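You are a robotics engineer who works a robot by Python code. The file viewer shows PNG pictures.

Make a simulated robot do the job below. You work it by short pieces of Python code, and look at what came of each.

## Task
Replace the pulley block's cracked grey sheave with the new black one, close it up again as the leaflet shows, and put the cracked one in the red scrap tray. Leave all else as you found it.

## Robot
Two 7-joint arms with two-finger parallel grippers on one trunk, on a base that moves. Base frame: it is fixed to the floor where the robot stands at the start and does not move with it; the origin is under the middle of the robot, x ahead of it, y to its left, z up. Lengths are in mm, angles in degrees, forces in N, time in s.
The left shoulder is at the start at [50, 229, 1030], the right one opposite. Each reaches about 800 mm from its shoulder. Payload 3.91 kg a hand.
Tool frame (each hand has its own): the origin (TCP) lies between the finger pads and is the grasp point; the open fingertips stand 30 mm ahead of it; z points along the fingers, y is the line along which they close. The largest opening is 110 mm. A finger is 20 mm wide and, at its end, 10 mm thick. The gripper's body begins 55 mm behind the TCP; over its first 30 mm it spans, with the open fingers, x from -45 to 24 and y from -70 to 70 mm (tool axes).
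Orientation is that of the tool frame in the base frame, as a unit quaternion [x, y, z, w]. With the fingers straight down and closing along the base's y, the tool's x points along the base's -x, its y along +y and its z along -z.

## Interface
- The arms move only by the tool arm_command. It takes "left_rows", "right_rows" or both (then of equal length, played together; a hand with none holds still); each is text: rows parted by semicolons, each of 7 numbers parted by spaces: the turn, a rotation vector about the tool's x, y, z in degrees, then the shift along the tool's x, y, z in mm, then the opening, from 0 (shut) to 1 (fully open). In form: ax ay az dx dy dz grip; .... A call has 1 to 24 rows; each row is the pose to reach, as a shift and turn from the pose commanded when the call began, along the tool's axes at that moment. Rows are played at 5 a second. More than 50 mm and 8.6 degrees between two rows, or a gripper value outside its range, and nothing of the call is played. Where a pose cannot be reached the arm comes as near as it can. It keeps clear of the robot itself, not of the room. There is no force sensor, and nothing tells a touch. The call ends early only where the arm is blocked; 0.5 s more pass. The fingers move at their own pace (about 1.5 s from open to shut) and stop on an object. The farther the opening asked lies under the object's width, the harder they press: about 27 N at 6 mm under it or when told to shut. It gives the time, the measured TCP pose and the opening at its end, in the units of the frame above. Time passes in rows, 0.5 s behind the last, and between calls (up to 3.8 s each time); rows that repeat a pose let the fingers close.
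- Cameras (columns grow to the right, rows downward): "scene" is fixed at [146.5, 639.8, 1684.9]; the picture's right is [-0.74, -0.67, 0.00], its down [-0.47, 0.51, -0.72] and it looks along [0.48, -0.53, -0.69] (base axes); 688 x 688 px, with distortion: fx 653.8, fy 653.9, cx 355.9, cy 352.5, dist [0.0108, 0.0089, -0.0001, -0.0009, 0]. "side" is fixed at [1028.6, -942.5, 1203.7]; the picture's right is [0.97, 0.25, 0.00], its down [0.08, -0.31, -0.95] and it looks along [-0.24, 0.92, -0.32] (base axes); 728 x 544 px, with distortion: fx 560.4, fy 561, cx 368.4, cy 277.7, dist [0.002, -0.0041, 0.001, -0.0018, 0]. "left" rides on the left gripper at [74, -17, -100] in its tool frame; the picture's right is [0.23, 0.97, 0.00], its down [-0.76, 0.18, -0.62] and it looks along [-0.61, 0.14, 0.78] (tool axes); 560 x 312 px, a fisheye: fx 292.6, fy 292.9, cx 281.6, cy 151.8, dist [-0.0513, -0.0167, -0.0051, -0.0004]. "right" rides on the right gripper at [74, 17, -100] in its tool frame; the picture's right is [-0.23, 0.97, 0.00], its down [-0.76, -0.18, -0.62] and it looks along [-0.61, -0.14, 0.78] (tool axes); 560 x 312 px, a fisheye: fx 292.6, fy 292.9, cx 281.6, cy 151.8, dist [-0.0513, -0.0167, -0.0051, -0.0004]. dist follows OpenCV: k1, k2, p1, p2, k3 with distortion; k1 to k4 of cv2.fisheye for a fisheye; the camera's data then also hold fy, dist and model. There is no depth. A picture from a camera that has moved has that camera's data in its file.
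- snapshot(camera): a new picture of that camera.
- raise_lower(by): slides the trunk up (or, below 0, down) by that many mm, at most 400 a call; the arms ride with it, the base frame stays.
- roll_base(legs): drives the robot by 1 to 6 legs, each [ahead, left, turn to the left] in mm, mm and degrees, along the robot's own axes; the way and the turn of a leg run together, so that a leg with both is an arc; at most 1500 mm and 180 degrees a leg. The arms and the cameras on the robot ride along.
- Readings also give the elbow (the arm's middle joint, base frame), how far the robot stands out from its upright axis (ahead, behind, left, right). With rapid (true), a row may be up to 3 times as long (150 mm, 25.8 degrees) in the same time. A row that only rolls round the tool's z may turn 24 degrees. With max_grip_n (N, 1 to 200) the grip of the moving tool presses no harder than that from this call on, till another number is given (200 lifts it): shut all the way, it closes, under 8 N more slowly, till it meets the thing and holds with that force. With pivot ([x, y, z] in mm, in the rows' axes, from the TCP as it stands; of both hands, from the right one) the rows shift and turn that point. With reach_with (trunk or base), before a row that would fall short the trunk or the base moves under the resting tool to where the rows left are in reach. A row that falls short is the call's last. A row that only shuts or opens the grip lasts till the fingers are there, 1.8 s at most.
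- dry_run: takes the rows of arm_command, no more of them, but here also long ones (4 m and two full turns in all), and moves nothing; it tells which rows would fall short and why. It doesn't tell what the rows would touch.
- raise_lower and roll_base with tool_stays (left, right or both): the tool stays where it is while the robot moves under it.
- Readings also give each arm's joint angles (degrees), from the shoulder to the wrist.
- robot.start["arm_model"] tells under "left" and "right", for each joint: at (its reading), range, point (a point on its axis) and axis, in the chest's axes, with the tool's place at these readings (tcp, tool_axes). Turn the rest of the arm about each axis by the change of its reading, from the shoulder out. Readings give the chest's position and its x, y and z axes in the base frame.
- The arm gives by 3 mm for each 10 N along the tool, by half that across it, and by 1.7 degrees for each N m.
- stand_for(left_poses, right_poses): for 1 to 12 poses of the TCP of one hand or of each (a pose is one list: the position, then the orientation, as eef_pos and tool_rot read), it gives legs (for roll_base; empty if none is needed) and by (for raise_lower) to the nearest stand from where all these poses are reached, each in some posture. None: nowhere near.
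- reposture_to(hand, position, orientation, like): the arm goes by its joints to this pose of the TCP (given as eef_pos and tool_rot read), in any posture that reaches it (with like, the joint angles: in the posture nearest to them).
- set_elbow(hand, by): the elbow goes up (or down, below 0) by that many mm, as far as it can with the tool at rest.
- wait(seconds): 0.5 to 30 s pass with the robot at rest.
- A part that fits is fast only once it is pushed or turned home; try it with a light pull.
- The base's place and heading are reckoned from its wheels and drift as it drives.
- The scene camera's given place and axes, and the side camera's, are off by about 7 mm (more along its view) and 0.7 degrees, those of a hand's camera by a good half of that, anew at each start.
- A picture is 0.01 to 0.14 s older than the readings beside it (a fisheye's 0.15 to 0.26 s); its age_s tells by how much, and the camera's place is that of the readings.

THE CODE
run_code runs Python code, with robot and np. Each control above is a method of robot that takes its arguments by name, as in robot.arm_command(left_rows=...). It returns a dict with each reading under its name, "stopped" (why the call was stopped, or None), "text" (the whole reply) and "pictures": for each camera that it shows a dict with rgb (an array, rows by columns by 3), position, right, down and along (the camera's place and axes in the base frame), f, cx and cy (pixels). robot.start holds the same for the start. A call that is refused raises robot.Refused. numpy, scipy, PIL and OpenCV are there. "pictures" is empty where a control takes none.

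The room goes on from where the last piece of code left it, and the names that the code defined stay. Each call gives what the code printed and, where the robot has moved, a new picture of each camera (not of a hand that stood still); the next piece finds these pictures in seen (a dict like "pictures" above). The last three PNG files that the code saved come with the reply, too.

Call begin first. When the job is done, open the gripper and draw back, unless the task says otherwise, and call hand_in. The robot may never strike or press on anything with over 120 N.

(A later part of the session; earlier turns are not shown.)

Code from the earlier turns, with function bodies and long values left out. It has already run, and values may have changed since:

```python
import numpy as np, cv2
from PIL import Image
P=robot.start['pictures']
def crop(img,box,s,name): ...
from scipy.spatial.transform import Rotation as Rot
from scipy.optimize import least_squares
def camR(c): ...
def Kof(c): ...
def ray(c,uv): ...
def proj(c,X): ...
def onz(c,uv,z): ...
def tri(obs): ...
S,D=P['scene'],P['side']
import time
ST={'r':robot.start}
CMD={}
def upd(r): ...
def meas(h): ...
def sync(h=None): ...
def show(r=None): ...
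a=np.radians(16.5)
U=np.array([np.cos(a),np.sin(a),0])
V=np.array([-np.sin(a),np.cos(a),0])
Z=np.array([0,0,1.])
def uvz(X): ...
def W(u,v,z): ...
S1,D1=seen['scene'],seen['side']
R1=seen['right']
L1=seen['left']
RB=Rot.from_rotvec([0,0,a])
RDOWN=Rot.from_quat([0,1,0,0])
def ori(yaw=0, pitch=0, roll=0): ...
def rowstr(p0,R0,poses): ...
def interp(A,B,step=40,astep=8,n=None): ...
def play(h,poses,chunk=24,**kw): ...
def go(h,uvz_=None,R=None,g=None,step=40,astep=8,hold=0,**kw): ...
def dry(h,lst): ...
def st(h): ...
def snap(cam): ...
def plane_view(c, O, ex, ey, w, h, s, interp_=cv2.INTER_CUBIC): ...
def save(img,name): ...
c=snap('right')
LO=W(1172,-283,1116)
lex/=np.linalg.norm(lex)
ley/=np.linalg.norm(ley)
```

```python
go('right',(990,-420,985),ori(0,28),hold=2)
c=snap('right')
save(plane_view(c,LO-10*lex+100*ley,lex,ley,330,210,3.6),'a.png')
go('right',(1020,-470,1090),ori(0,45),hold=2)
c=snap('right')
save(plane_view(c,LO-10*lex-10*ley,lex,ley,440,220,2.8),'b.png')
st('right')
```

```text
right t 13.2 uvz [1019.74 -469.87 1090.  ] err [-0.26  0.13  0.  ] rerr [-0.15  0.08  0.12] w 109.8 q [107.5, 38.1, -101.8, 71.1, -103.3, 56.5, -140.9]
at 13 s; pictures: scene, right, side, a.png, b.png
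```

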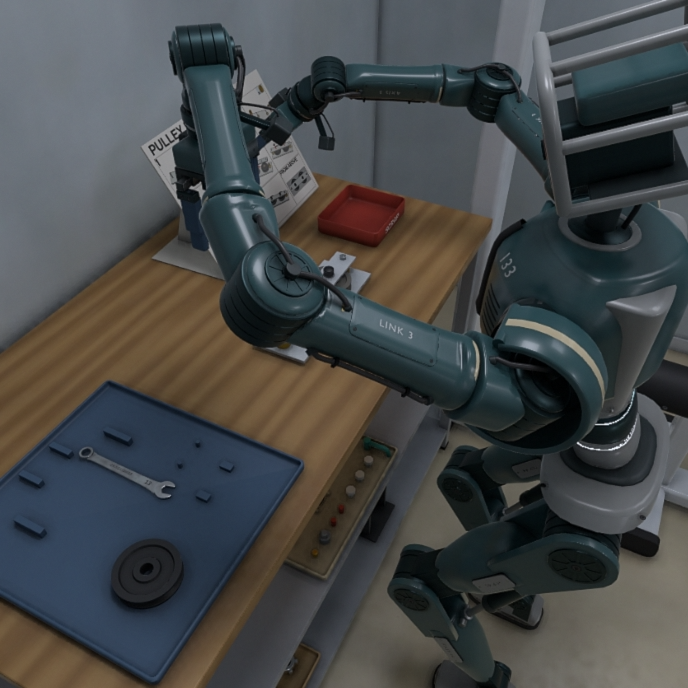

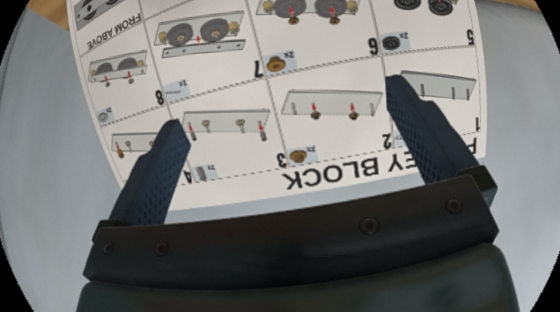

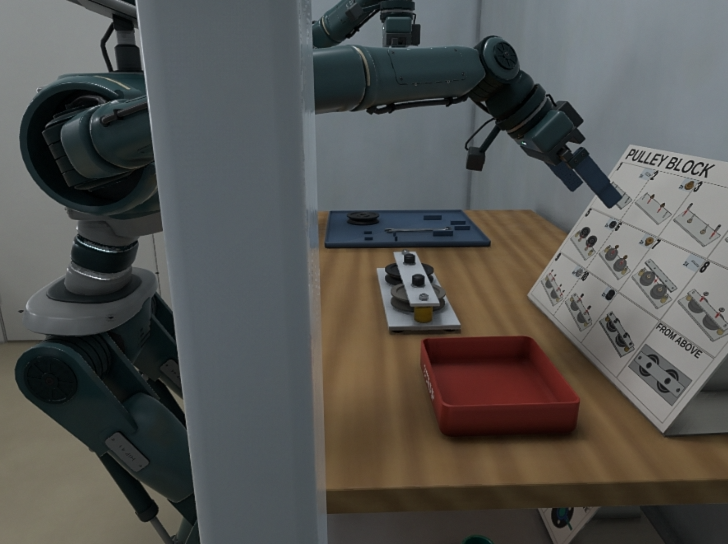

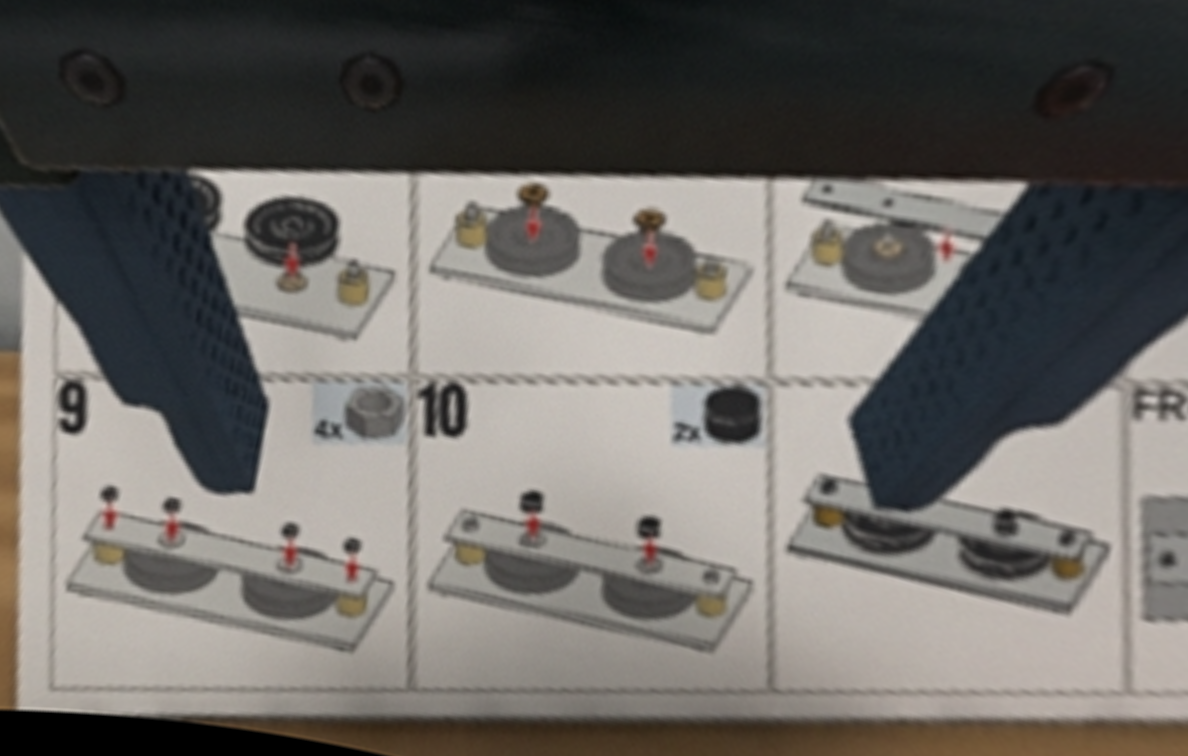

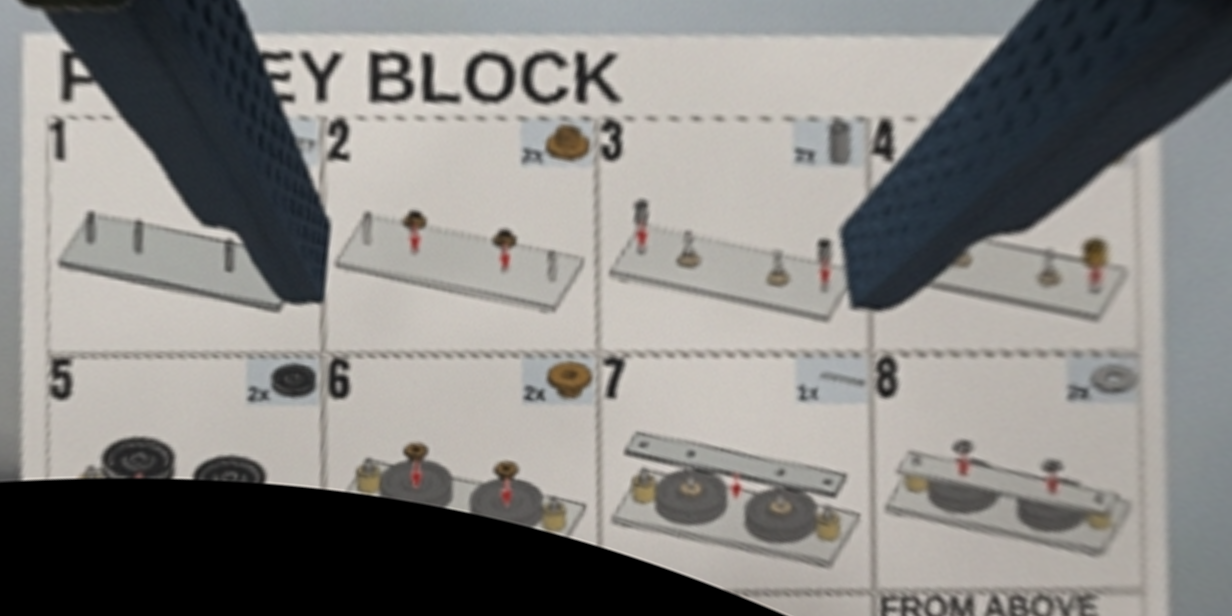

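```python
VIEWS={'right':[],'left':[]}
def view(h):
    c=snap(h); c['cmd']=[CMD[h][0].copy(),CMD[h][1]]; c['meas']=meas(h); c['h']=h; c['w']=ST['r'][h+'_grip_width']
    VIEWS[h].append(c); return c
go('right',(850,-400,1080),ori(0,10))
go('left',(760,120,1150),ori(0,0))
go('right',(810,-345,985),ori(0,0),hold=3); st('right')
c=view('right')
save(cv2.resize(c['rgb'],None,fx=2.5,fy=2.5,interpolation=cv2.INTER_CUBIC),'a.png')
def top(c,u,v,z,w=120,h=80,s=8):
    # seen from the robot: up = +u, right = -v
    return plane_view(c,W(u+h/2,v+w/2,z),-V,-U,w,h,s)
save(top(c,825,-285,897,340,140,4),'b.png')
```

```text
right t 17.3 uvz [ 809.1  -345.84  985.1 ] err [-0.9  -0.84  0.1 ] rerr [-0.36 -0.06 -0.06] w 109.8 q [105.8, 33.4, -103.2, 94.2, -77.4, 85.0, -121.3]
at 17 s; pictures: scene, right, left, side, a.png, b.png
```

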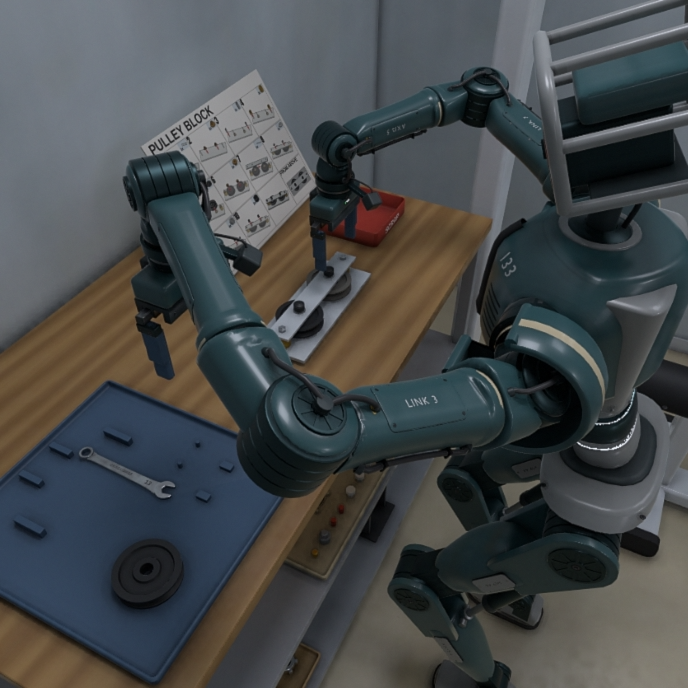

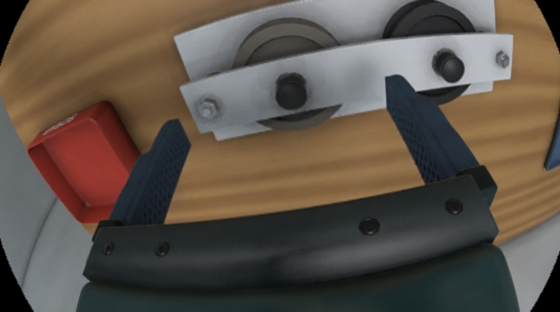

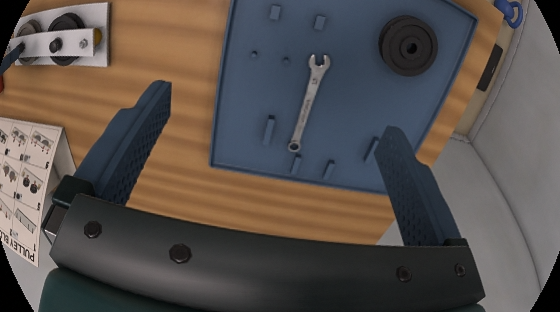

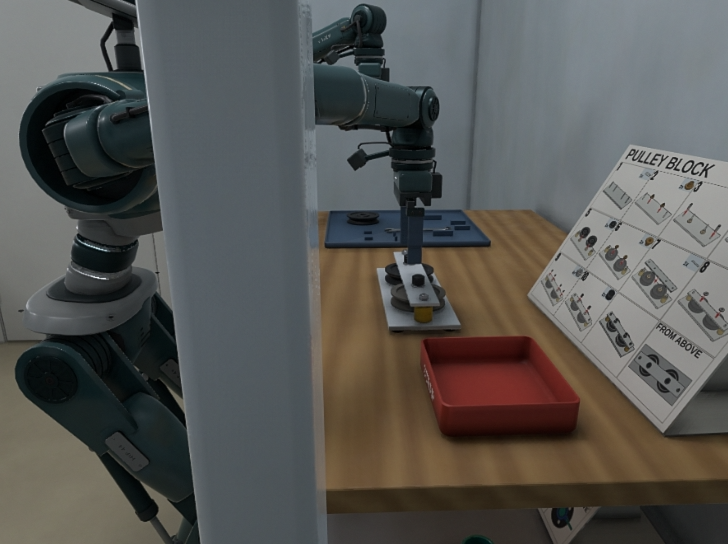

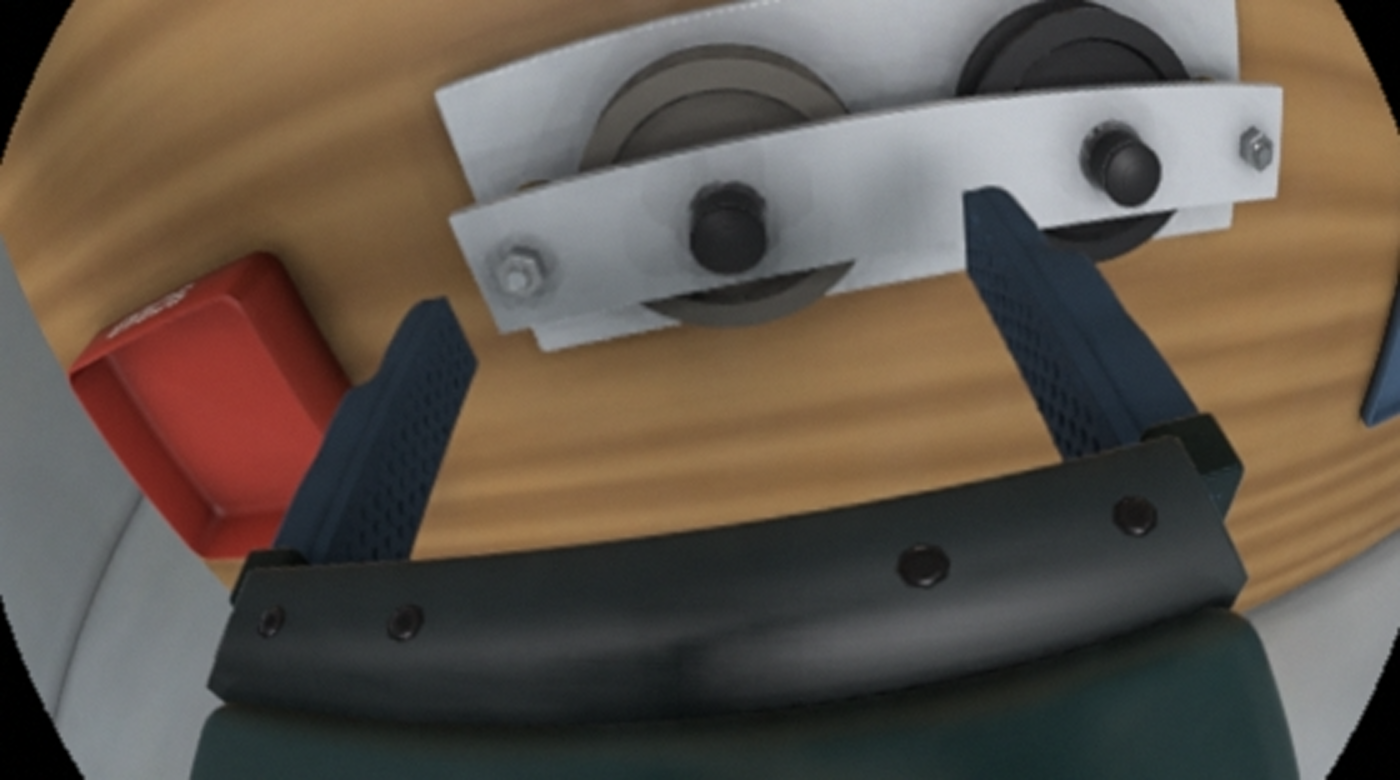

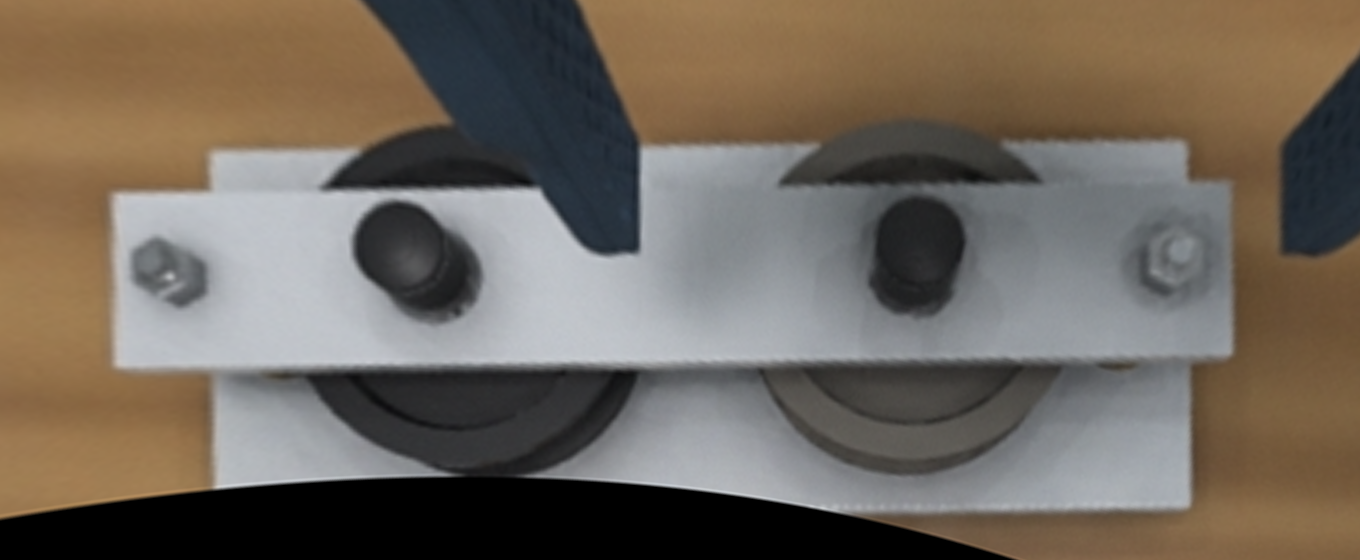

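```python
YAW={'right':0.,'left':0.}
def goy(h,p=None,yaw=None,g=None,pitch=0,roll=0,hold=0,step=40,astep=8,**kw):
    # move with yaw interpolated as a number (so that long turns go the right way)
    A=CMD[h]; y0=YAW[h]; y1=y0 if yaw is None else yaw
    p1=A[0] if p is None else W(*p); g1=A[2] if g is None else g
    T0=ori(y0).inv()*A[1]; T1=ori(0).inv()*ori(0,pitch,roll)
    dT=(T0.inv()*T1).as_rotvec()
    pure=np.linalg.norm(p1-A[0])<1e-6 and np.linalg.norm(dT)<1e-4 and np.degrees(T0.magnitude())<0.01
    if pure and astep==8: astep=20
    n=max(1,int(np.ceil(np.linalg.norm(p1-A[0])/step-1e-6)),int(np.ceil((abs(y1-y0)+np.degrees(np.linalg.norm(dT)))/astep-1e-6)))
    poses=[[A[0]+(p1-A[0])*i/n,ori(y0+(y1-y0)*i/n)*T0*Rot.from_rotvec(dT*i/n),g1] for i in range(1,n+1)]
    poses+= [poses[-1]]*hold
    try: r=play(h,poses,**kw)
    finally:
        Rm=CMD[h][1]; x=(RB.inv()*Rm).apply([0,1,0]); y=np.degrees(np.arctan2(-x[0],x[1]))
        ref=y1 if abs(((y-y1)+180)%360-180)<10 else (y0+y1)/2
        YAW[h]=y1 if abs(((y-y1)+180)%360-180)<1e-3 or ref==y1 and (pitch or roll) else ref+((y-ref)+180)%360-180
    return r
goy('right',(825,-345,965),20,hold=3); view('right'); st('right')
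for y in (-30,-80,-130,-180,-230,-280):
    goy('right',None,y,hold=3); view('right'); st('right')
ims=[cv2.resize(c['rgb'],None,fx=1,fy=1) for c in VIEWS['right'][-6:]]
save(np.vstack([np.hstack(ims[i:i+2]) for i in (0,2,4)]),'a.png')
```

```text
right t 18.6 uvz [ 825.55 -345.91  964.7 ] err [ 0.55 -0.91 -0.3 ] rerr [-0.01  0.23  0.08] w 109.8 q [102.1, 32.0, -102.4, 90.1, -79.6, 84.2, -143.6]
right t 19.9 uvz [ 825.56 -345.19  965.2 ] err [ 0.56 -0.19  0.2 ] rerr [0.15 0.06 0.17] w 109.8 q [103.7, 31.6, -105.1, 90.0, -78.0, 82.4, -94.1]
right t 21.2 uvz [ 825.83 -345.68  965.4 ] err [ 0.83 -0.68  0.4 ] rerr [ 0.   0.  -0.1] w 109.8 q [106.5, 31.0, -108.7, 90.0, -75.6, 80.2, -44.4]
right t 22.5 uvz [ 825.4  -345.03  965.  ] err [ 0.4  -0.03  0.  ] rerr [0.11 0.03 0.24] w 109.8 q [109.1, 30.2, -112.4, 90.2, -73.1, 77.8, 4.8]
right t 23.8 uvz [ 825.76 -345.56  965.4 ] err [ 0.76 -0.56  0.4 ] rerr [ 0.19 -0.26  0.18] w 109.8 q [112.3, 29.0, -117.2, 90.3, -70.0, 74.7, 53.8]
right t 25.1 uvz [ 825.74 -344.93  964.3 ] err [ 0.74  0.07 -0.7 ] rerr [ 0.03 -0.16  0.15] w 109.8 q [116.0, 27.2, -122.7, 90.5, -66.0, 71.1, 102.5]
right t 26.4 uvz [ 826.12 -345.04  964.8 ] err [ 1.12 -0.04 -0.2 ] rerr [-0.07 -0.32  0.15] w 109.8 q [120.7, 24.1, -129.4, 90.4, -60.2, 67.1, 150.2]
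at 26 s; pictures: scene, right, side, a.png
```

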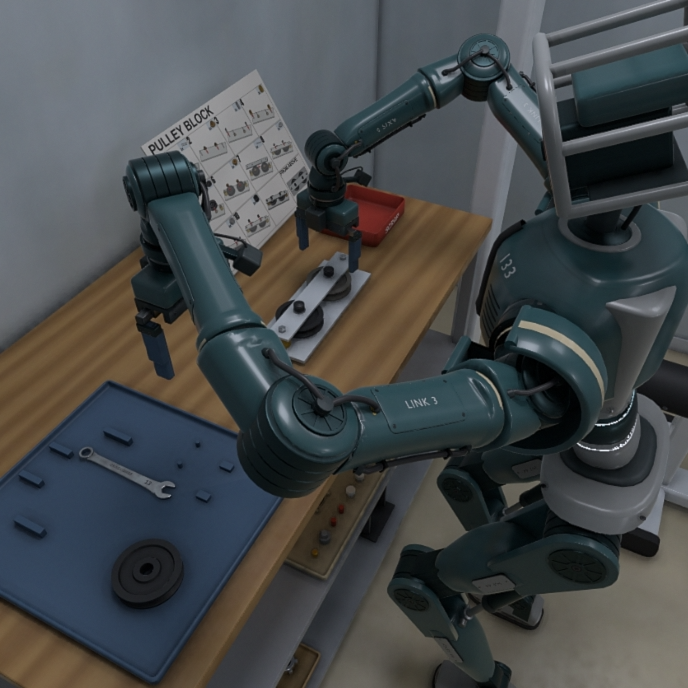

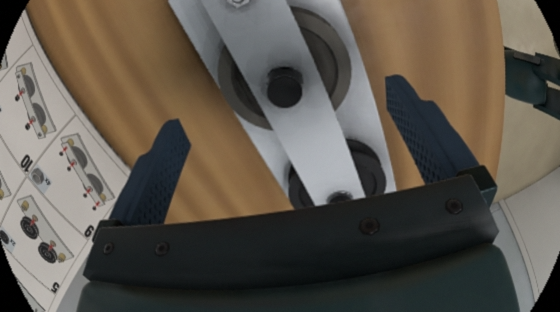

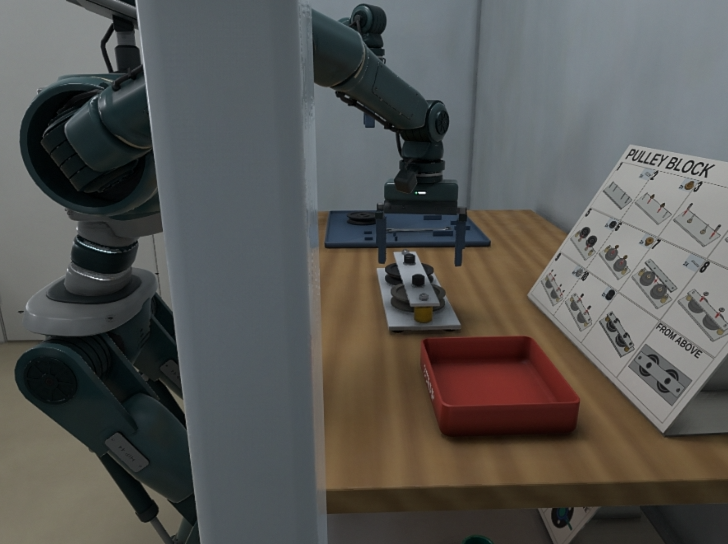

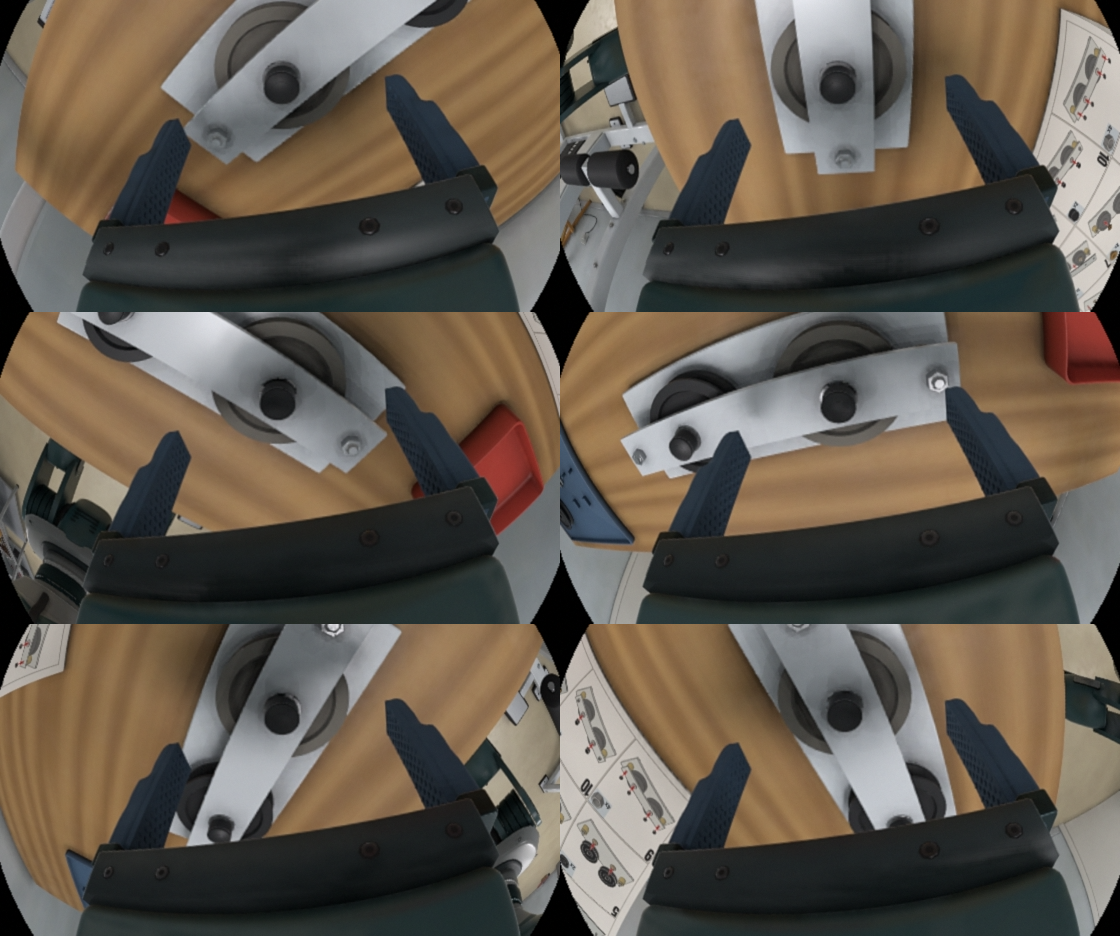

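```python
goy('right',None,-180); 
goy('right',(825,-225,965),-180,hold=3); view('right'); st('right')
goy('right',None,-90,hold=3); view('right'); st('right')
goy('right',None,0,hold=3); view('right'); st('right')
goy('right',(815,-190,960),0,pitch=20,hold=3); view('right'); st('right')
goy('right',(800,-290,1040),0,pitch=0,hold=3); view('right'); st('right')
goy('right',(815,-370,965),0,pitch=25,hold=3); view('right'); st('right')
goy('right',(820,-380,965),0,roll=25,hold=3); view('right'); st('right')
goy('right',(820,-330,965),0,roll=-20,hold=3); view('right'); st('right')
goy('right',(790,-345,965),0,pitch=-15,hold=3); view('right'); st('right')
goy('right',(810,-345,985),0,hold=3); view('right'); st('right')
ims=[c['rgb'] for c in VIEWS['right'][-10:]]
save(np.vstack([np.hstack(ims[i:i+2]) for i in (0,2,4,6,8)]),'a.png')
```

```text
right t 29.3 uvz [ 825.9  -223.26  964.4 ] err [ 0.9   1.74 -0.6 ] rerr [ 0.03  0.23 -0.17] w 109.8 q [109.7, 10.0, -113.9, 78.3, -66.0, 75.2, 61.2]
right t 30.9 uvz [ 826.34 -224.23  964.2 ] err [ 1.34  0.77 -0.8 ] rerr [-0.09 -0.07  0.17] w 109.8 q [104.0, 12.1, -105.6, 78.8, -74.0, 80.7, -26.7]
right t 32.6 uvz [ 825.44 -224.48  965.1 ] err [0.44 0.52 0.1 ] rerr [ 0.23 -0.03  0.05] w 109.8 q [100.3, 13.1, -99.9, 79.0, -78.7, 84.4, -115.6]
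right t 33.9 uvz [ 815.74 -188.55  961.3 ] err [0.74 1.45 1.3 ] rerr [0.25 0.18 0.12] w 109.8 q [104.0, 11.0, -104.4, 93.2, -96.8, 74.7, -96.1]
right t 35.6 uvz [ 799.95 -290.46 1040.4 ] err [-0.05 -0.46  0.4 ] rerr [ 0.23 -0.03  0.17] w 109.8 q [109.4, 25.4, -97.7, 90.0, -72.5, 90.7, -116.6]
right t 37.1 uvz [ 817.38 -371.03  966.7 ] err [ 2.38 -1.03  1.7 ] rerr [-0.03  0.14  0.22] w 109.8 q [105.8, 43.9, -106.3, 113.8, -105.7, 72.3, -107.0]
right t 39.4 uvz [ 819.25 -379.51  964.9 ] err [-0.75  0.49 -0.1 ] rerr [ 0.22 -0.09  0.22] w 109.8 q [96.8, 49.1, -97.3, 94.1, -66.9, 70.3, -139.4]
right t 41.3 uvz [ 819.28 -330.81  965.2 ] err [-0.72 -0.81  0.2 ] rerr [-0.18 -0.37 -0.21] w 109.8 q [107.1, 18.5, -111.0, 85.9, -81.6, 94.2, -116.7]
right t 42.8 uvz [ 790.46 -345.74  965.2 ] err [ 0.46 -0.74  0.2 ] rerr [-0.05 -0.24  0.09] w 109.8 q [102.1, 30.4, -104.0, 86.5, -67.0, 91.7, -126.5]
right t 43.9 uvz [ 810.08 -344.98  985.4 ] err [0.08 0.02 0.4 ] rerr [0.24 0.08 0.05] w 109.8 q [105.9, 33.4, -103.4, 93.7, -76.7, 84.6, -122.0]
at 44 s; pictures: scene, right, side, a.png
```

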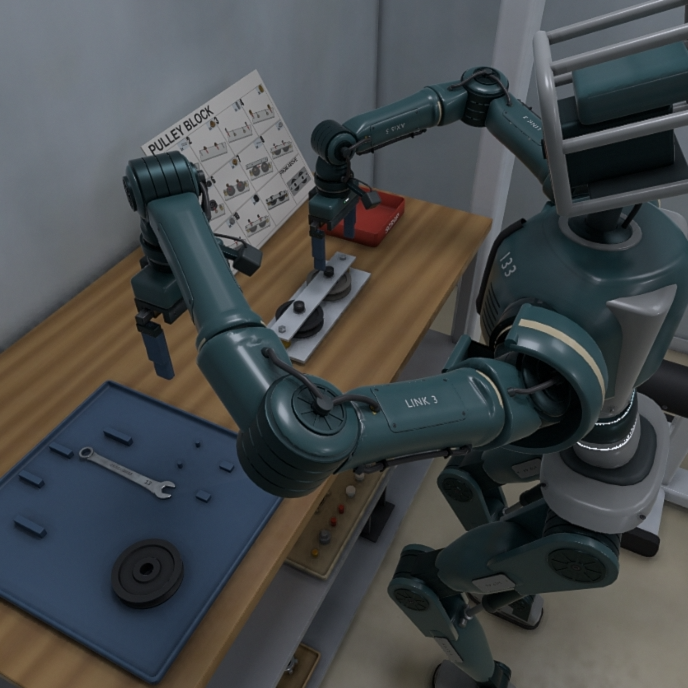

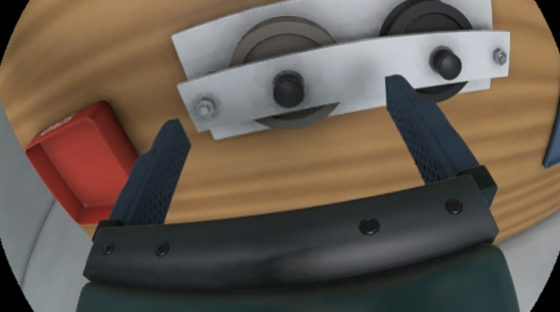

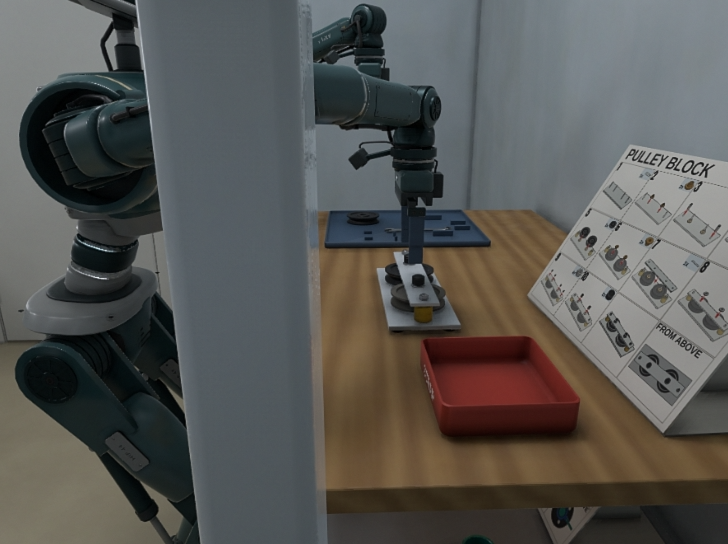

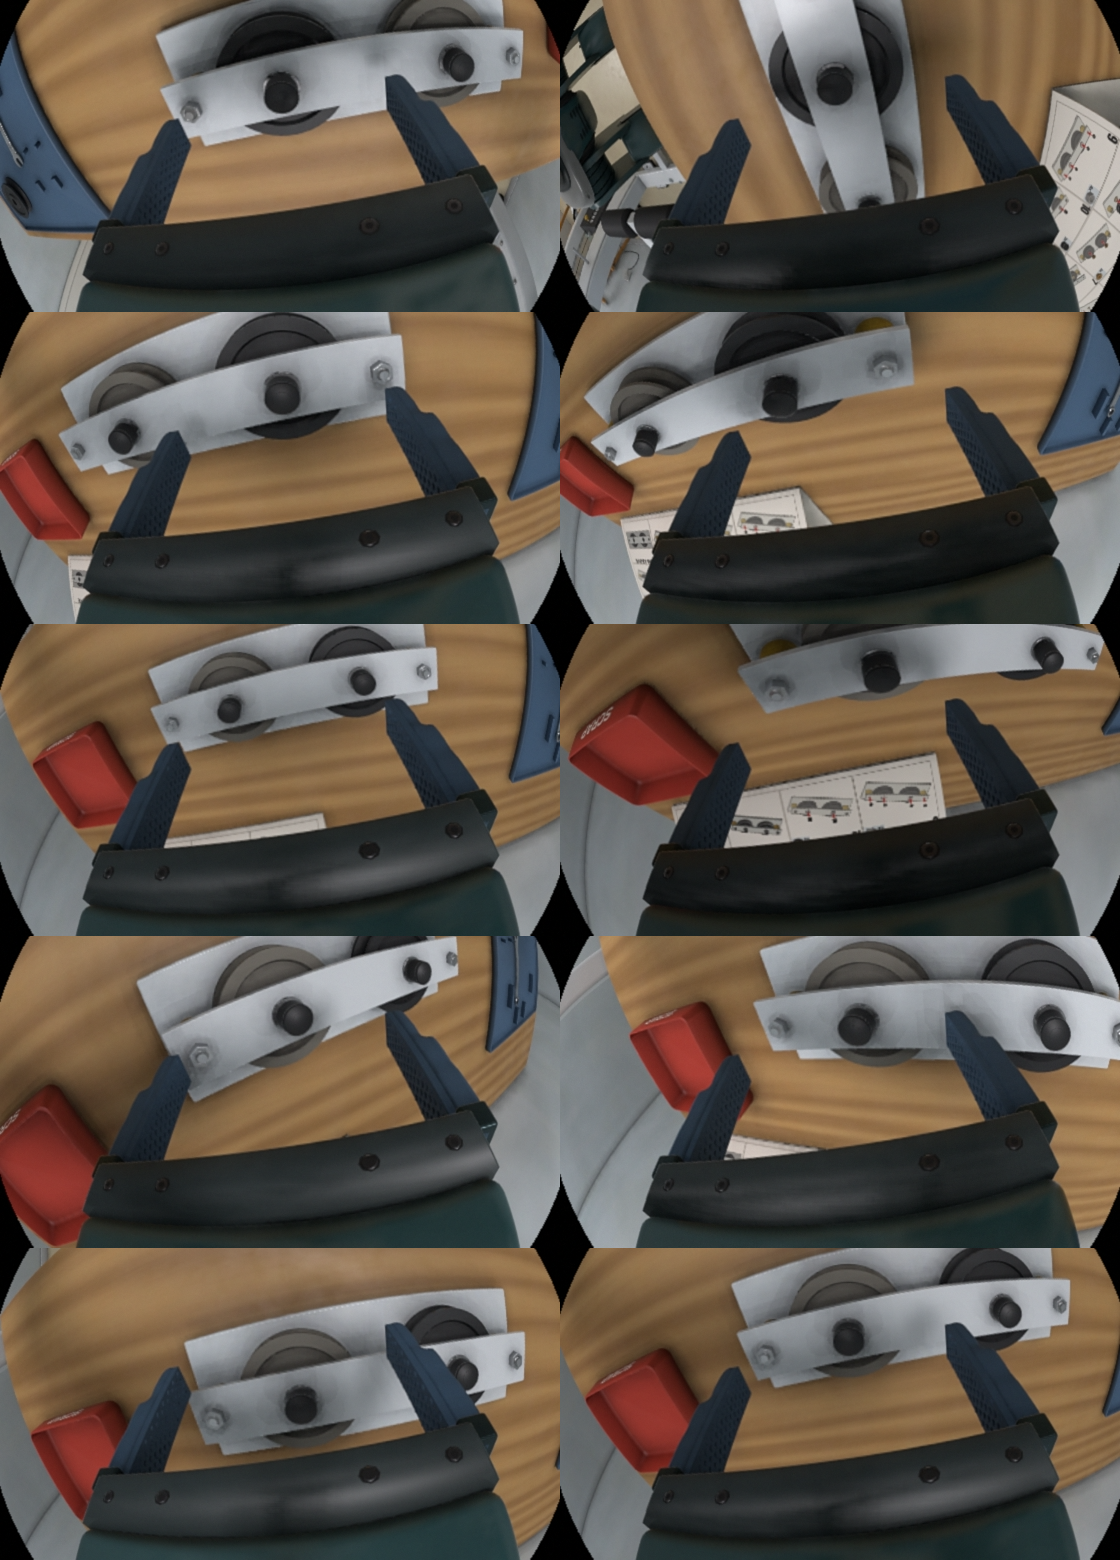

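```python
MOUNT={'right':np.zeros(6),'left':np.zeros(6)}
def fix(c,m=None,d=None):
    m=MOUNT[c['h']] if m is None else m
    R=camR(c); p=np.array(c['position'],float)
    if d is not None:  # per view pose noise (world), about TCP
        Q=Rot.from_rotvec(d[3:],degrees=True).as_matrix(); t=c['meas'][0]
        R=Q@R; p=t+Q@(p-t)+d[:3]
    p=p+R@m[:3]; R=R@Rot.from_rotvec(m[3:],degrees=True).as_matrix()
    o=dict(c); o.update(position=p,right=R[:,0],down=R[:,1],along=R[:,2]); return o
# block params: uc,vc,psi,Lt,Wt,zt,du,dv,Lb,Wb,zb
def bpt(b,x,y,z):
    ps=np.radians(b[2]); x=np.asarray(x,float);y=np.asarray(y,float);z=np.asarray(z,float)+0*x
    u=b[0]+x*np.cos(ps)-y*np.sin(ps); v=b[1]+x*np.sin(ps)+y*np.cos(ps)
    return u[...,None]*U+v[...,None]*V+z[...,None]*Z
def corner(b,k):
    su=1 if k[1]=='f' else -1; sv=1 if k[2]=='l' else -1
    if k[0]=='t': return bpt(b,su*b[4]/2,sv*b[3]/2,b[5])
    return bpt(b,b[6]+su*b[9]/2,b[7]+sv*b[8]/2,b[10])
obs={0:dict(tnr=(179.6,86.8),tfr=(200.4,133.2),tnl=(513,34.8),tfl=(510.8,78.8),bnr=(174,37.2),bfr=(217.2,140.4),bfl=(492.4,90.8)),
2:dict(tfr=(228,165),bnr=(162,88),bfr=(257,162)),
3:dict(tnr=(258,174),tfr=(314,172),bnr=(225,153),bfr=(349,148)),
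4:dict(tnr=(347,160),tfr=(386,123),bnr=(320,161)),
5:dict(tfl=(61,126),tnl=(82,166),tfr=(396,30),bfl=(63,84),bnl=(109,167)),
8:dict(tfl=(162,89),tfr=(523,31),tnr=(521,78),bfl=(157,34),bnl=(205,145),bnr=(503,88)),
12:dict(tnr=(150,83),tfr=(166,128),tnl=(437,23),tfl=(436,65),bnr=(149,47)),
16:dict(tnr=(191,143),tfr=(205,196),tnl=(525,84),tfl=(520,131),bnr=(185,97),bnl=(503,41))}
VR=VIEWS['right']
def res(x):
    b=x[:11];m=x[11:]; out=[m[:3]/4*0.5,m[3:]/0.4*0.5]
    for i,o in obs.items():
        c=fix(VR[i],m)
        for k,uv in o.items(): out.append(proj(c,corner(b,k))-(np.array(uv)-0.4))
    return np.concatenate(out)
s=least_squares(res,np.r_[825,-285,0,280,44,897,0,0,300,100,864,np.zeros(6)],loss='soft_l1')
print(s.x, np.sqrt(np.mean(s.fun**2))); print(s.fun[6:].round(1))
B=s.x[:11].copy(); MOUNT['right']=s.x[11:].copy()
```

```text
[ 823.44 -283.46    0.9   277.65   43.94  905.73    0.72   -0.1   286.13  107.67  872.76    0.46    2.33   -8.08   -0.55   -0.09   -0.17] 1.4568111741219998
[-0.7 -1.2  0.2 -0.9 -0.4 -1.5 -0.7 -1.1 -0.6 -0.   0.4 -0.3 -0.3 -0.5 -0.1 -1.4  0.  -0.4  0.7 -0.2  0.7  1.7  1.1  0.7  2.2  2.2 -0.3  0.4 -1.4  1.1  0.9
 -0.1 -0.5 -0.5 -1.6  1.   0.1 -2.8 -0.4  1.1 -2.3 -2.1 -0.6 -1.8 -0.2  0.1  0.7 -0.9  0.2 -0.3 -0.2  0.8  2.1  0.2 -1.4  1.6  1.5  2.2  3.1 -7.2 -1.2  0.7
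  1.4  0.4 -0.2  1.1 -4.1  2.2  1.7 -0.2 -1.5 -0.6  2.2  0.8 -0.4 -1.5  0.2  0.9]
at 44 s; pictures: none, as the robot has not moved
```

```python
from scipy.ndimage import map_coordinates, gaussian_filter
MASK={}
def mkmask(h):
    m=np.ones((312,560),np.uint8)
    if h=='right':
        polys=[[(70,312),(82,245),(95,218),(110,215),(135,152),(150,146),(163,118),(182,115),(194,144),(170,220),(420,180),(383,108),(382,72),(403,70),(420,92),(440,102),(473,162),(490,162),(502,190),(502,232),(525,312)]]
    else:
        polys=[[(35,312),(42,225),(55,180),(66,172),(102,112),(130,104),(152,78),(174,78),(174,116),(132,198),(400,238),(371,155),(383,123),(403,124),(416,158),(431,165),(458,235),(472,238),(488,300),(488,312)]]
    cv2.fillPoly(m,[np.array(p,np.int32) for p in polys],0)
    yy,xx=np.mgrid[:312,:560]; m[np.hypot(xx-281.6,yy-152)>272]=0
    m[:3]=0
    MASK[h]=cv2.erode(m,np.ones((5,5),np.uint8))
mkmask('right');mkmask('left')
def edge_search(c,X,T,rng=3.0,minstr=4,mask=True,sig=0.6):
    # X model points, T tangents; returns ok, uv found, normals
    uv=proj(c,X); t=proj(c,X+T*0.2)-uv; t/=np.linalg.norm(t,axis=1)[:,None]; n=np.c_[-t[:,1],t[:,0]]
    img=gaussian_filter(np.asarray(c['rgb'],float),(sig,sig,0))
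    ss=np.arange(-rng-1,rng+1.01,0.25)
    prof=np.zeros((len(X),len(ss),3))
    for dt in (-1,0,1):
        pts=uv[:,None]+ss[None,:,None]*n[:,None]+dt*t[:,None]
        for k in range(3): prof[...,k]+=map_coordinates(img[...,k],[pts[...,1],pts[...,0]],order=1,mode='nearest')/3
    g=np.linalg.norm(prof[:,4:]-prof[:,:-4],axis=2)/np.sqrt(3); sg=ss[2:-2]
    j=g.argmax(1); ok=(j>1)&(j<len(sg)-2); j=np.clip(j,2,len(sg)-3); ii=np.arange(len(X))
    y0,y1,y2=g[ii,j-2],g[ii,j],g[ii,j+2]
    off=sg[j]+0.5*0.5*(y0-y2)/np.minimum(y0-2*y1+y2,-1e-6)
    ok&=(y1>minstr)&(uv[:,0]>3)&(uv[:,0]<556)&(uv[:,1]>3)&(uv[:,1]<308)
    if mask is not False:
        mk=MASK[c['h']] if mask is True else mask
        ok&=mk[np.clip(uv[:,1].astype(int),0,311),np.clip(uv[:,0].astype(int),0,559)]>0
    return ok,uv+off[:,None]*n,n
def block_edges(b,cp):
    # list of (kind, side, param) with the camera on the inner side of the edge
    E=[]; q=uvz(cp); ps=np.radians(b[2]); x=(q[0]-b[0])*np.cos(ps)+(q[1]-b[1])*np.sin(ps); y=-(q[0]-b[0])*np.sin(ps)+(q[1]-b[1])*np.cos(ps)
    for kind,Wd,Ln in ((0,b[4],b[3]),(1,b[9],b[8])):
        for s in (1,-1):
            if s*x<Wd/2-3:
                for t in np.linspace(-.98,.98,50): E.append((kind,0,s,t))
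            if s*y<Ln/2-3:
                for t in np.linspace(-.88,.88,14): E.append((kind,1,s,t))
    return np.array(E)
def edge_pts(b,E):
    k=E[:,0]==0; Wd=np.where(k,b[4],b[9])/2; Ln=np.where(k,b[3],b[8])/2
    lg=E[:,1]==0
    x=np.where(lg,E[:,2],E[:,3])*Wd+np.where(k,0,b[6]); y=np.where(lg,E[:,3],E[:,2])*Ln+np.where(k,0,b[7])
    z=np.where(k,b[5],b[10])
    X=bpt(b,x,y,z); T=bpt(b,x+~lg,y+lg,z)-X
    return X,T
def toblock(b,X):
    q=uvz(np.atleast_2d(X)); ps=np.radians(b[2]); du=q[:,0]-b[0]; dv=q[:,1]-b[1]
    return np.c_[du*np.cos(ps)+dv*np.sin(ps),-du*np.sin(ps)+dv*np.cos(ps),q[:,2]]
def visible(b,c,X,E):
    Pb=toblock(b,X); cb=toblock(b,c['position'])[0]; ok=np.ones(len(X),bool)
    def at(z): return Pb+(cb-Pb)*((z-Pb[:,2])/(cb[2]-Pb[:,2]))[:,None]
    base=E[:,0]==1
    for z in (b[5],b[5]-4):
        q=at(z); ok&=~(base&(abs(q[:,0])<b[4]/2+3)&(abs(q[:,1])<b[3]/2+3))
    for z in (b[5]-8,b[5]-28):
        q=at(z); ok&=~(base&(np.hypot(q[:,0],abs(q[:,1])-60)<48))
    for z in (b[5]+8,b[5]+20):
        q=at(z); ok&=~(np.hypot(q[:,0],abs(q[:,1])-60)<14)
    q=at(b[5]+9); ok&=~(np.hypot(q[:,0],abs(q[:,1])-123)<9)
    return ok
def collect(c,b,rng,mask=True):
    E=block_edges(b,c['position']); X,T=edge_pts(b,E)
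    ok,uv,n=edge_search(c,X,T,rng,mask=mask); ok&=visible(b,c,X,E)
    return E[ok],uv[ok],n[ok]
def bundle(views,b,m,rngs=(5,3,2),sp=0.35,sr=0.12,freeb=None,D0=None):
    nv=len(views); Dn=np.zeros((nv,6)) if D0 is None else D0
    from scipy.sparse import lil_matrix
    for rng in rngs:
        data=[collect(fix(c,m,d),b,rng) for c,d in zip(views,Dn)]
        b0=b.copy()
        def res(x):
            bb=x[:11];mm=x[11:17];dd=x[17:].reshape(-1,6)
            out=[mm[:3]/4,mm[3:]/0.4,(bb-b0)*(0.0 if freeb is None else 1000*(1-np.array(freeb)))]
            for c,d,(E,uv,n) in zip(views,dd,data):
                r=((proj(fix(c,mm,d),edge_pts(bb,E)[0])-uv)*n).sum(1)/0.35
                r=np.sign(r)*np.sqrt(np.log1p(r*r))
                out+= [d[:3]/sp,d[3:]/sr,r*0.6]
            return np.concatenate(out)
        s=least_squares(res,np.r_[b,m,Dn.ravel()],max_nfev=25)
        b=s.x[:11];m=s.x[11:17];Dn=s.x[17:].reshape(-1,6)
        rr=[((proj(fix(c,m,d),edge_pts(b,E)[0])-uv)*n).sum(1) for c,d,(E,uv,n) in zip(views,Dn,data)]
        print('b',b,'m',m,'med',np.median(abs(np.concatenate(rr))).round(3),sum(map(len,rr)))
    cov=np.linalg.pinv(s.jac.T@s.jac); print('sd',np.sqrt(np.diag(cov))[:17])
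    return b,m,Dn,rr
t0=time.time()
B1,m1,Dn,rr=bundle(VR,B,MOUNT['right'])
for d,r_ in zip(Dn,rr): print(d,len(r_),np.median(abs(r_)).round(2))
print(time.time()-t0)
```

```text
b [ 822.91 -283.06    1.16  280.45   44.11  896.95    0.01   -0.02  290.19  109.91  862.41] m [ 0.56 -0.86 -1.5  -0.08  0.06 -0.37] med 0.111 1326
b [ 822.92 -283.06    1.13  280.56   44.12  896.54    0.01   -0.03  290.13  109.91  862.06] m [ 0.63 -1.13 -1.26 -0.11  0.04 -0.36] med 0.11 1400
b [ 822.92 -283.06    1.12  280.58   44.13  896.53    0.01   -0.03  290.12  109.9   862.06] m [ 0.63 -1.12 -1.25 -0.1   0.04 -0.36] med 0.11 1401
sd [0.13 0.15 0.1  0.57 0.18 0.57 0.05 0.1  0.7  0.33 0.63 0.25 0.5  0.59 0.08 0.07 0.08]
[-1.02 -0.62 -0.07 -0.11  0.24  0.09] 85 0.12
[ 0.02 -1.18  0.55 -0.13  0.03 -0.07] 82 0.13
[-0.57  0.12 -0.45  0.08  0.11 -0.06] 63 0.16
[-0.06 -0.45  0.81 -0.13  0.04  0.06] 98 0.15
[-0.32  0.19 -0.07  0.04  0.05 -0.03] 72 0.06
[ 0.42  0.63 -0.11  0.12 -0.05 -0.19] 71 0.1
[-0.3  -0.15 -0.1  -0.08  0.04 -0.11] 80 0.11
[-0.41 -0.13 -0.29  0.    0.04 -0.17] 91 0.12
[-0.05 -0.23  0.08  0.    0.06  0.17] 74 0.09
[ 0.27  0.09 -0.3   0.06 -0.05  0.13] 87 0.1
[ 0.26  0.53  0.28  0.1  -0.03  0.05] 76 0.13
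[ 0.15 -0.07 -0.23  0.1  -0.    0.04] 62 0.07
[-0.16  0.11  0.09  0.01  0.02  0.11] 91 0.1
[ 0.21  0.62  0.14  0.04 -0.07  0.1 ] 53 0.14
[ 0.07 -0.11  0.28  0.06  0.01  0.03] 77 0.09
[ 0.33  0.29  0.1   0.04 -0.11  0.08] 66 0.14
[ 0.5   0.   -0.48 -0.16 -0.05 -0.08] 85 0.13
[ 0.64  0.38 -0.24 -0.01 -0.21  0.02] 88 0.1
25.968660831451416
at 44 s; pictures: none, as the robot has not moved
```

```python
B=B1.copy(); MOUNT['right']=m1.copy()
TC={}
def nominal(h):
    ps=[];Rs=[]
    for c in VIEWS[h]:
        p,R=c['meas']; ps.append(R.inv().apply(c['position']-p)); Rs.append(R.inv()*Rot.from_matrix(camR(c)))
    print(np.mean(ps,0),np.std(ps,0)); Rm=Rot.concatenate(Rs).mean(); print(np.degrees([(Rm.inv()*r).magnitude() for r in Rs]).round(2))
    TC[h]=(np.mean(ps,0),Rm)
nominal('right')
def tool_of(cf):
    # tool pose from a corrected camera
    h=cf['h']; m=MOUNT[h]; Rc=Rot.from_matrix(camR(cf))*Rot.from_rotvec(m[3:],degrees=True).inv()
    pc=cf['position']-Rc.apply(m[:3]); Rt=Rc*TC[h][1].inv(); return pc-Rt.apply(TC[h][0]),Rt
for c,d in zip(VR,Dn):
    p,R=tool_of(fix(c,None,d)); print(uvz(p-c['cmd'][0]),(RB.inv()*R*c['cmd'][1].inv()*RB).as_rotvec(degrees=True),uvz(c['meas'][0]-c['cmd'][0]))
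def btop(c,x,y,z,w=50,h=50,s=8,b=None,grid=None):
    b=B if b is None else b
    O=bpt(b,x+h/2,y+w/2,z); ex=bpt(b,0,-1,0)-bpt(b,0,0,0); ey=bpt(b,-1,0,0)-bpt(b,0,0,0)
    return plane_view(c,O,ex,ey,w,h,s)
CF=[fix(c,None,d) for c,d in zip(VR,Dn)]
rows=[]
for y,z,idx in ((-125,B[5]+6.5,(1,3,4,5,14)),(125,B[5]+6.5,(8,10,11,15,16)),(-60,B[5]+2,(3,5,6,13,14))):
    rows.append(np.hstack([btop(CF[i],0,y,z,40,40,7) for i in idx]))
save(np.vstack(rows),'a.png')
```

```text
[ 73.46  17.3  -99.4 ] [0.96 0.74 0.91]
[0.17 0.15 0.06 0.17 0.19 0.16 0.15 0.13 0.2  0.17 0.19 0.06 0.2  0.17 0.16 0.15 0.17 0.14]
[-0.05 -1.33 -0.43] [-0.28  0.13  0.14] [-0.9  -0.84  0.1 ]
[ 0.51 -0.54 -0.26] [-0.09  0.15  0.04] [ 0.55 -0.91 -0.3 ]
[ 0.79 -0.33 -0.52] [0.21 0.16 0.15] [ 0.56 -0.19  0.2 ]
[ 1.1  -0.53 -0.65] [ 0.    0.06 -0.16] [ 0.83 -0.68  0.4 ]
[ 0.59 -0.21 -1.04] [0.2  0.09 0.04] [ 0.4  -0.03  0.  ]
[ 0.96 -0.78 -0.45] [ 0.2  -0.21 -0.  ] [ 0.76 -0.56  0.4 ]
[ 0.64 -0.57  0.38] [ 0.11 -0.15  0.07] [ 0.74  0.07 -0.7 ]
[ 0.49 -0.15  0.85] [-0.12 -0.17  0.02] [ 1.12 -0.04 -0.2 ]
[ 1.38  1.14 -0.03] [ 0.14  0.17 -0.16] [ 0.9   1.74 -0.6 ]
[0.13 0.42 0.1 ] [-0.03 -0.03  0.43] [ 1.34  0.77 -0.8 ]
[-0.58  0.44 -0.19] [ 0.22 -0.19  0.24] [0.44 0.52 0.1 ]
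[-0.07  0.51  0.28] [0.37 0.1  0.14] [0.74 1.45 1.3 ]
[ 0.24 -0.37  0.45] [ 0.18 -0.06  0.09] [-0.05 -0.46  0.4 ]
[ 1.2  -0.42  2.93] [-0.08  0.08  0.16] [ 2.38 -1.03  1.7 ]
[ 1.64  0.07 -0.07] [ 0.31 -0.19  0.38] [-0.75  0.49 -0.1 ]
[-0.79 -1.37 -0.08] [-0.06 -0.4  -0.1 ] [-0.72 -0.81  0.2 ]
[-0.14 -0.23 -0.13] [-0.1  -0.12 -0.01] [ 0.46 -0.74  0.2 ]
[ 0.48 -0.47  0.95] [ 0.27 -0.02  0.09] [0.08 0.02 0.4 ]
at 44 s; pictures: a.png
```

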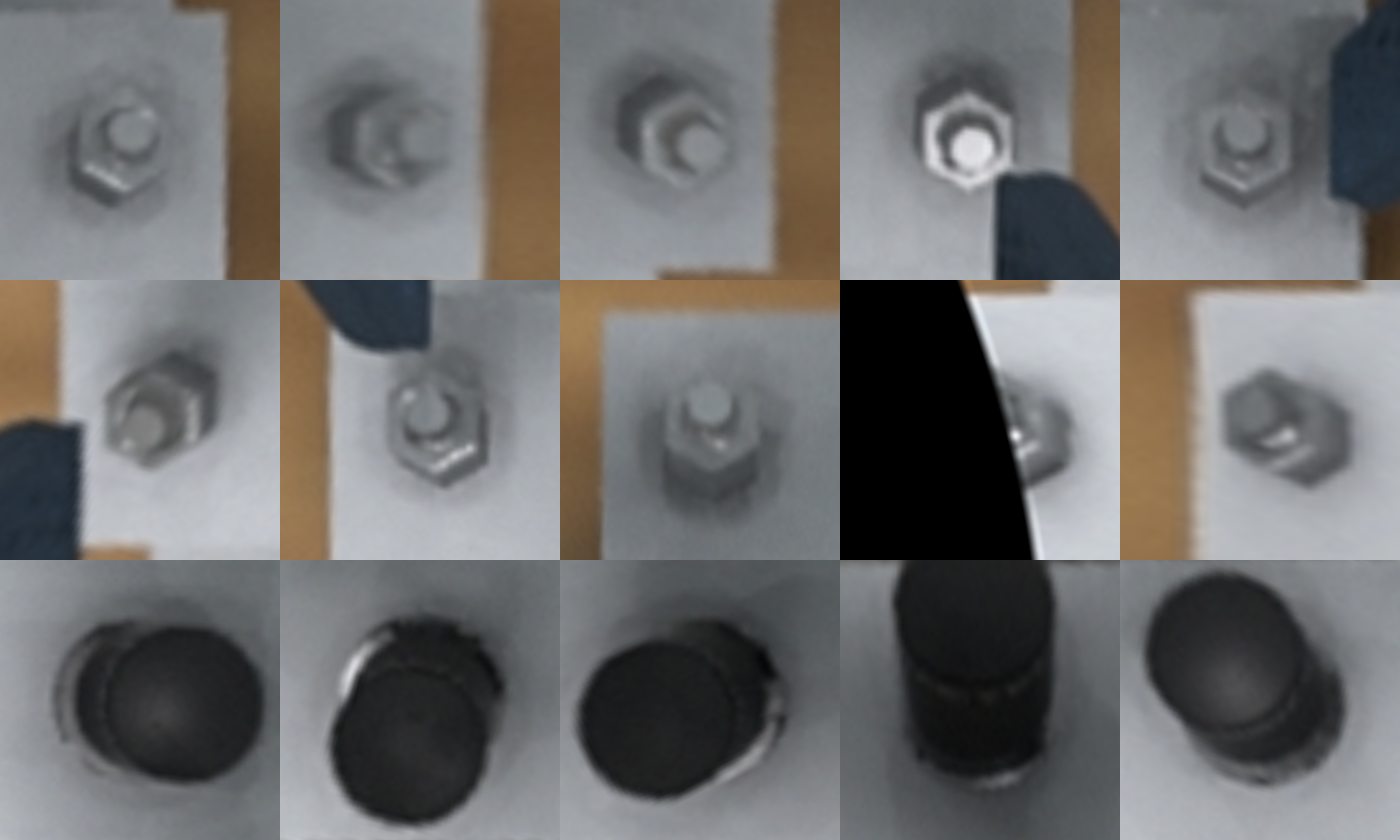

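```python
def tcam(c):
    # camera expressed in the tool frame
    h=c['h']; R=TC[h][1].as_matrix(); o=dict(c); o.update(position=TC[h][0].copy(),right=R[:,0],down=R[:,1],along=R[:,2]); o['meas']=(np.zeros(3),None)
    return fix(o)
TC['right']=(np.array([73.8,17.1,-99.8]),TC['right'][1])
def ttop(c,z,w=60,h=50,s=10,x0=0,y0=0):
    # view in the tool frame on the plane z; up = -x (away from camera), right = -y
    return plane_view(tcam(c),np.array([x0-h/2,y0+w/2,z]),np.array([0,-1.,0]),np.array([1.,0,0]),w,h,s)
def gridded(img,s,step=5,col=(0,255,0),alpha=0.35):
    o=img.copy(); H,Wd=o.shape[:2]; ov=o.copy()
    for k in range(-40,41):
        x=int(round(Wd/2+k*step*s-0.5)); y=int(round(H/2+k*step*s-0.5)); cc=(255,0,0) if k==0 else col
        cv2.line(ov,(x,0),(x,H),cc,1); cv2.line(ov,(0,y),(Wd,y),cc,1)
    return cv2.addWeighted(ov,alpha,o,1-alpha,0)
def bright(img,g=0.6): return (255*(img/255.)**g).astype(np.uint8)
goy('right',(823,-283,960),-90,g=0.3,hold=5); c1=view('right'); st('right')
goy('right',None,g=0.1,hold=4); c2=view('right'); st('right')
save(np.hstack([gridded(bright(ttop(c,30,70,60,10)),10) for c in (c1,c2)]),'a.png')
save(gridded(bright(ttop(VR[17],30,150,60,9)),9),'b.png')
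```

```text
right t 47.4 uvz [ 822.8  -282.31  958.3 ] err [-0.2   0.69 -1.7 ] rerr [0.18 0.14 0.17] w 32.8 q [106.5, 21.4, -109.6, 86.4, -73.3, 78.0, -29.7]
right t 49.0 uvz [ 822.8  -282.31  958.4 ] err [-0.2   0.69 -1.6 ] rerr [0.18 0.14 0.17] w 11.0 q [106.5, 21.4, -109.6, 86.4, -73.3, 78.0, -29.7]
at 49 s; pictures: scene, right, side, a.png, b.png
```

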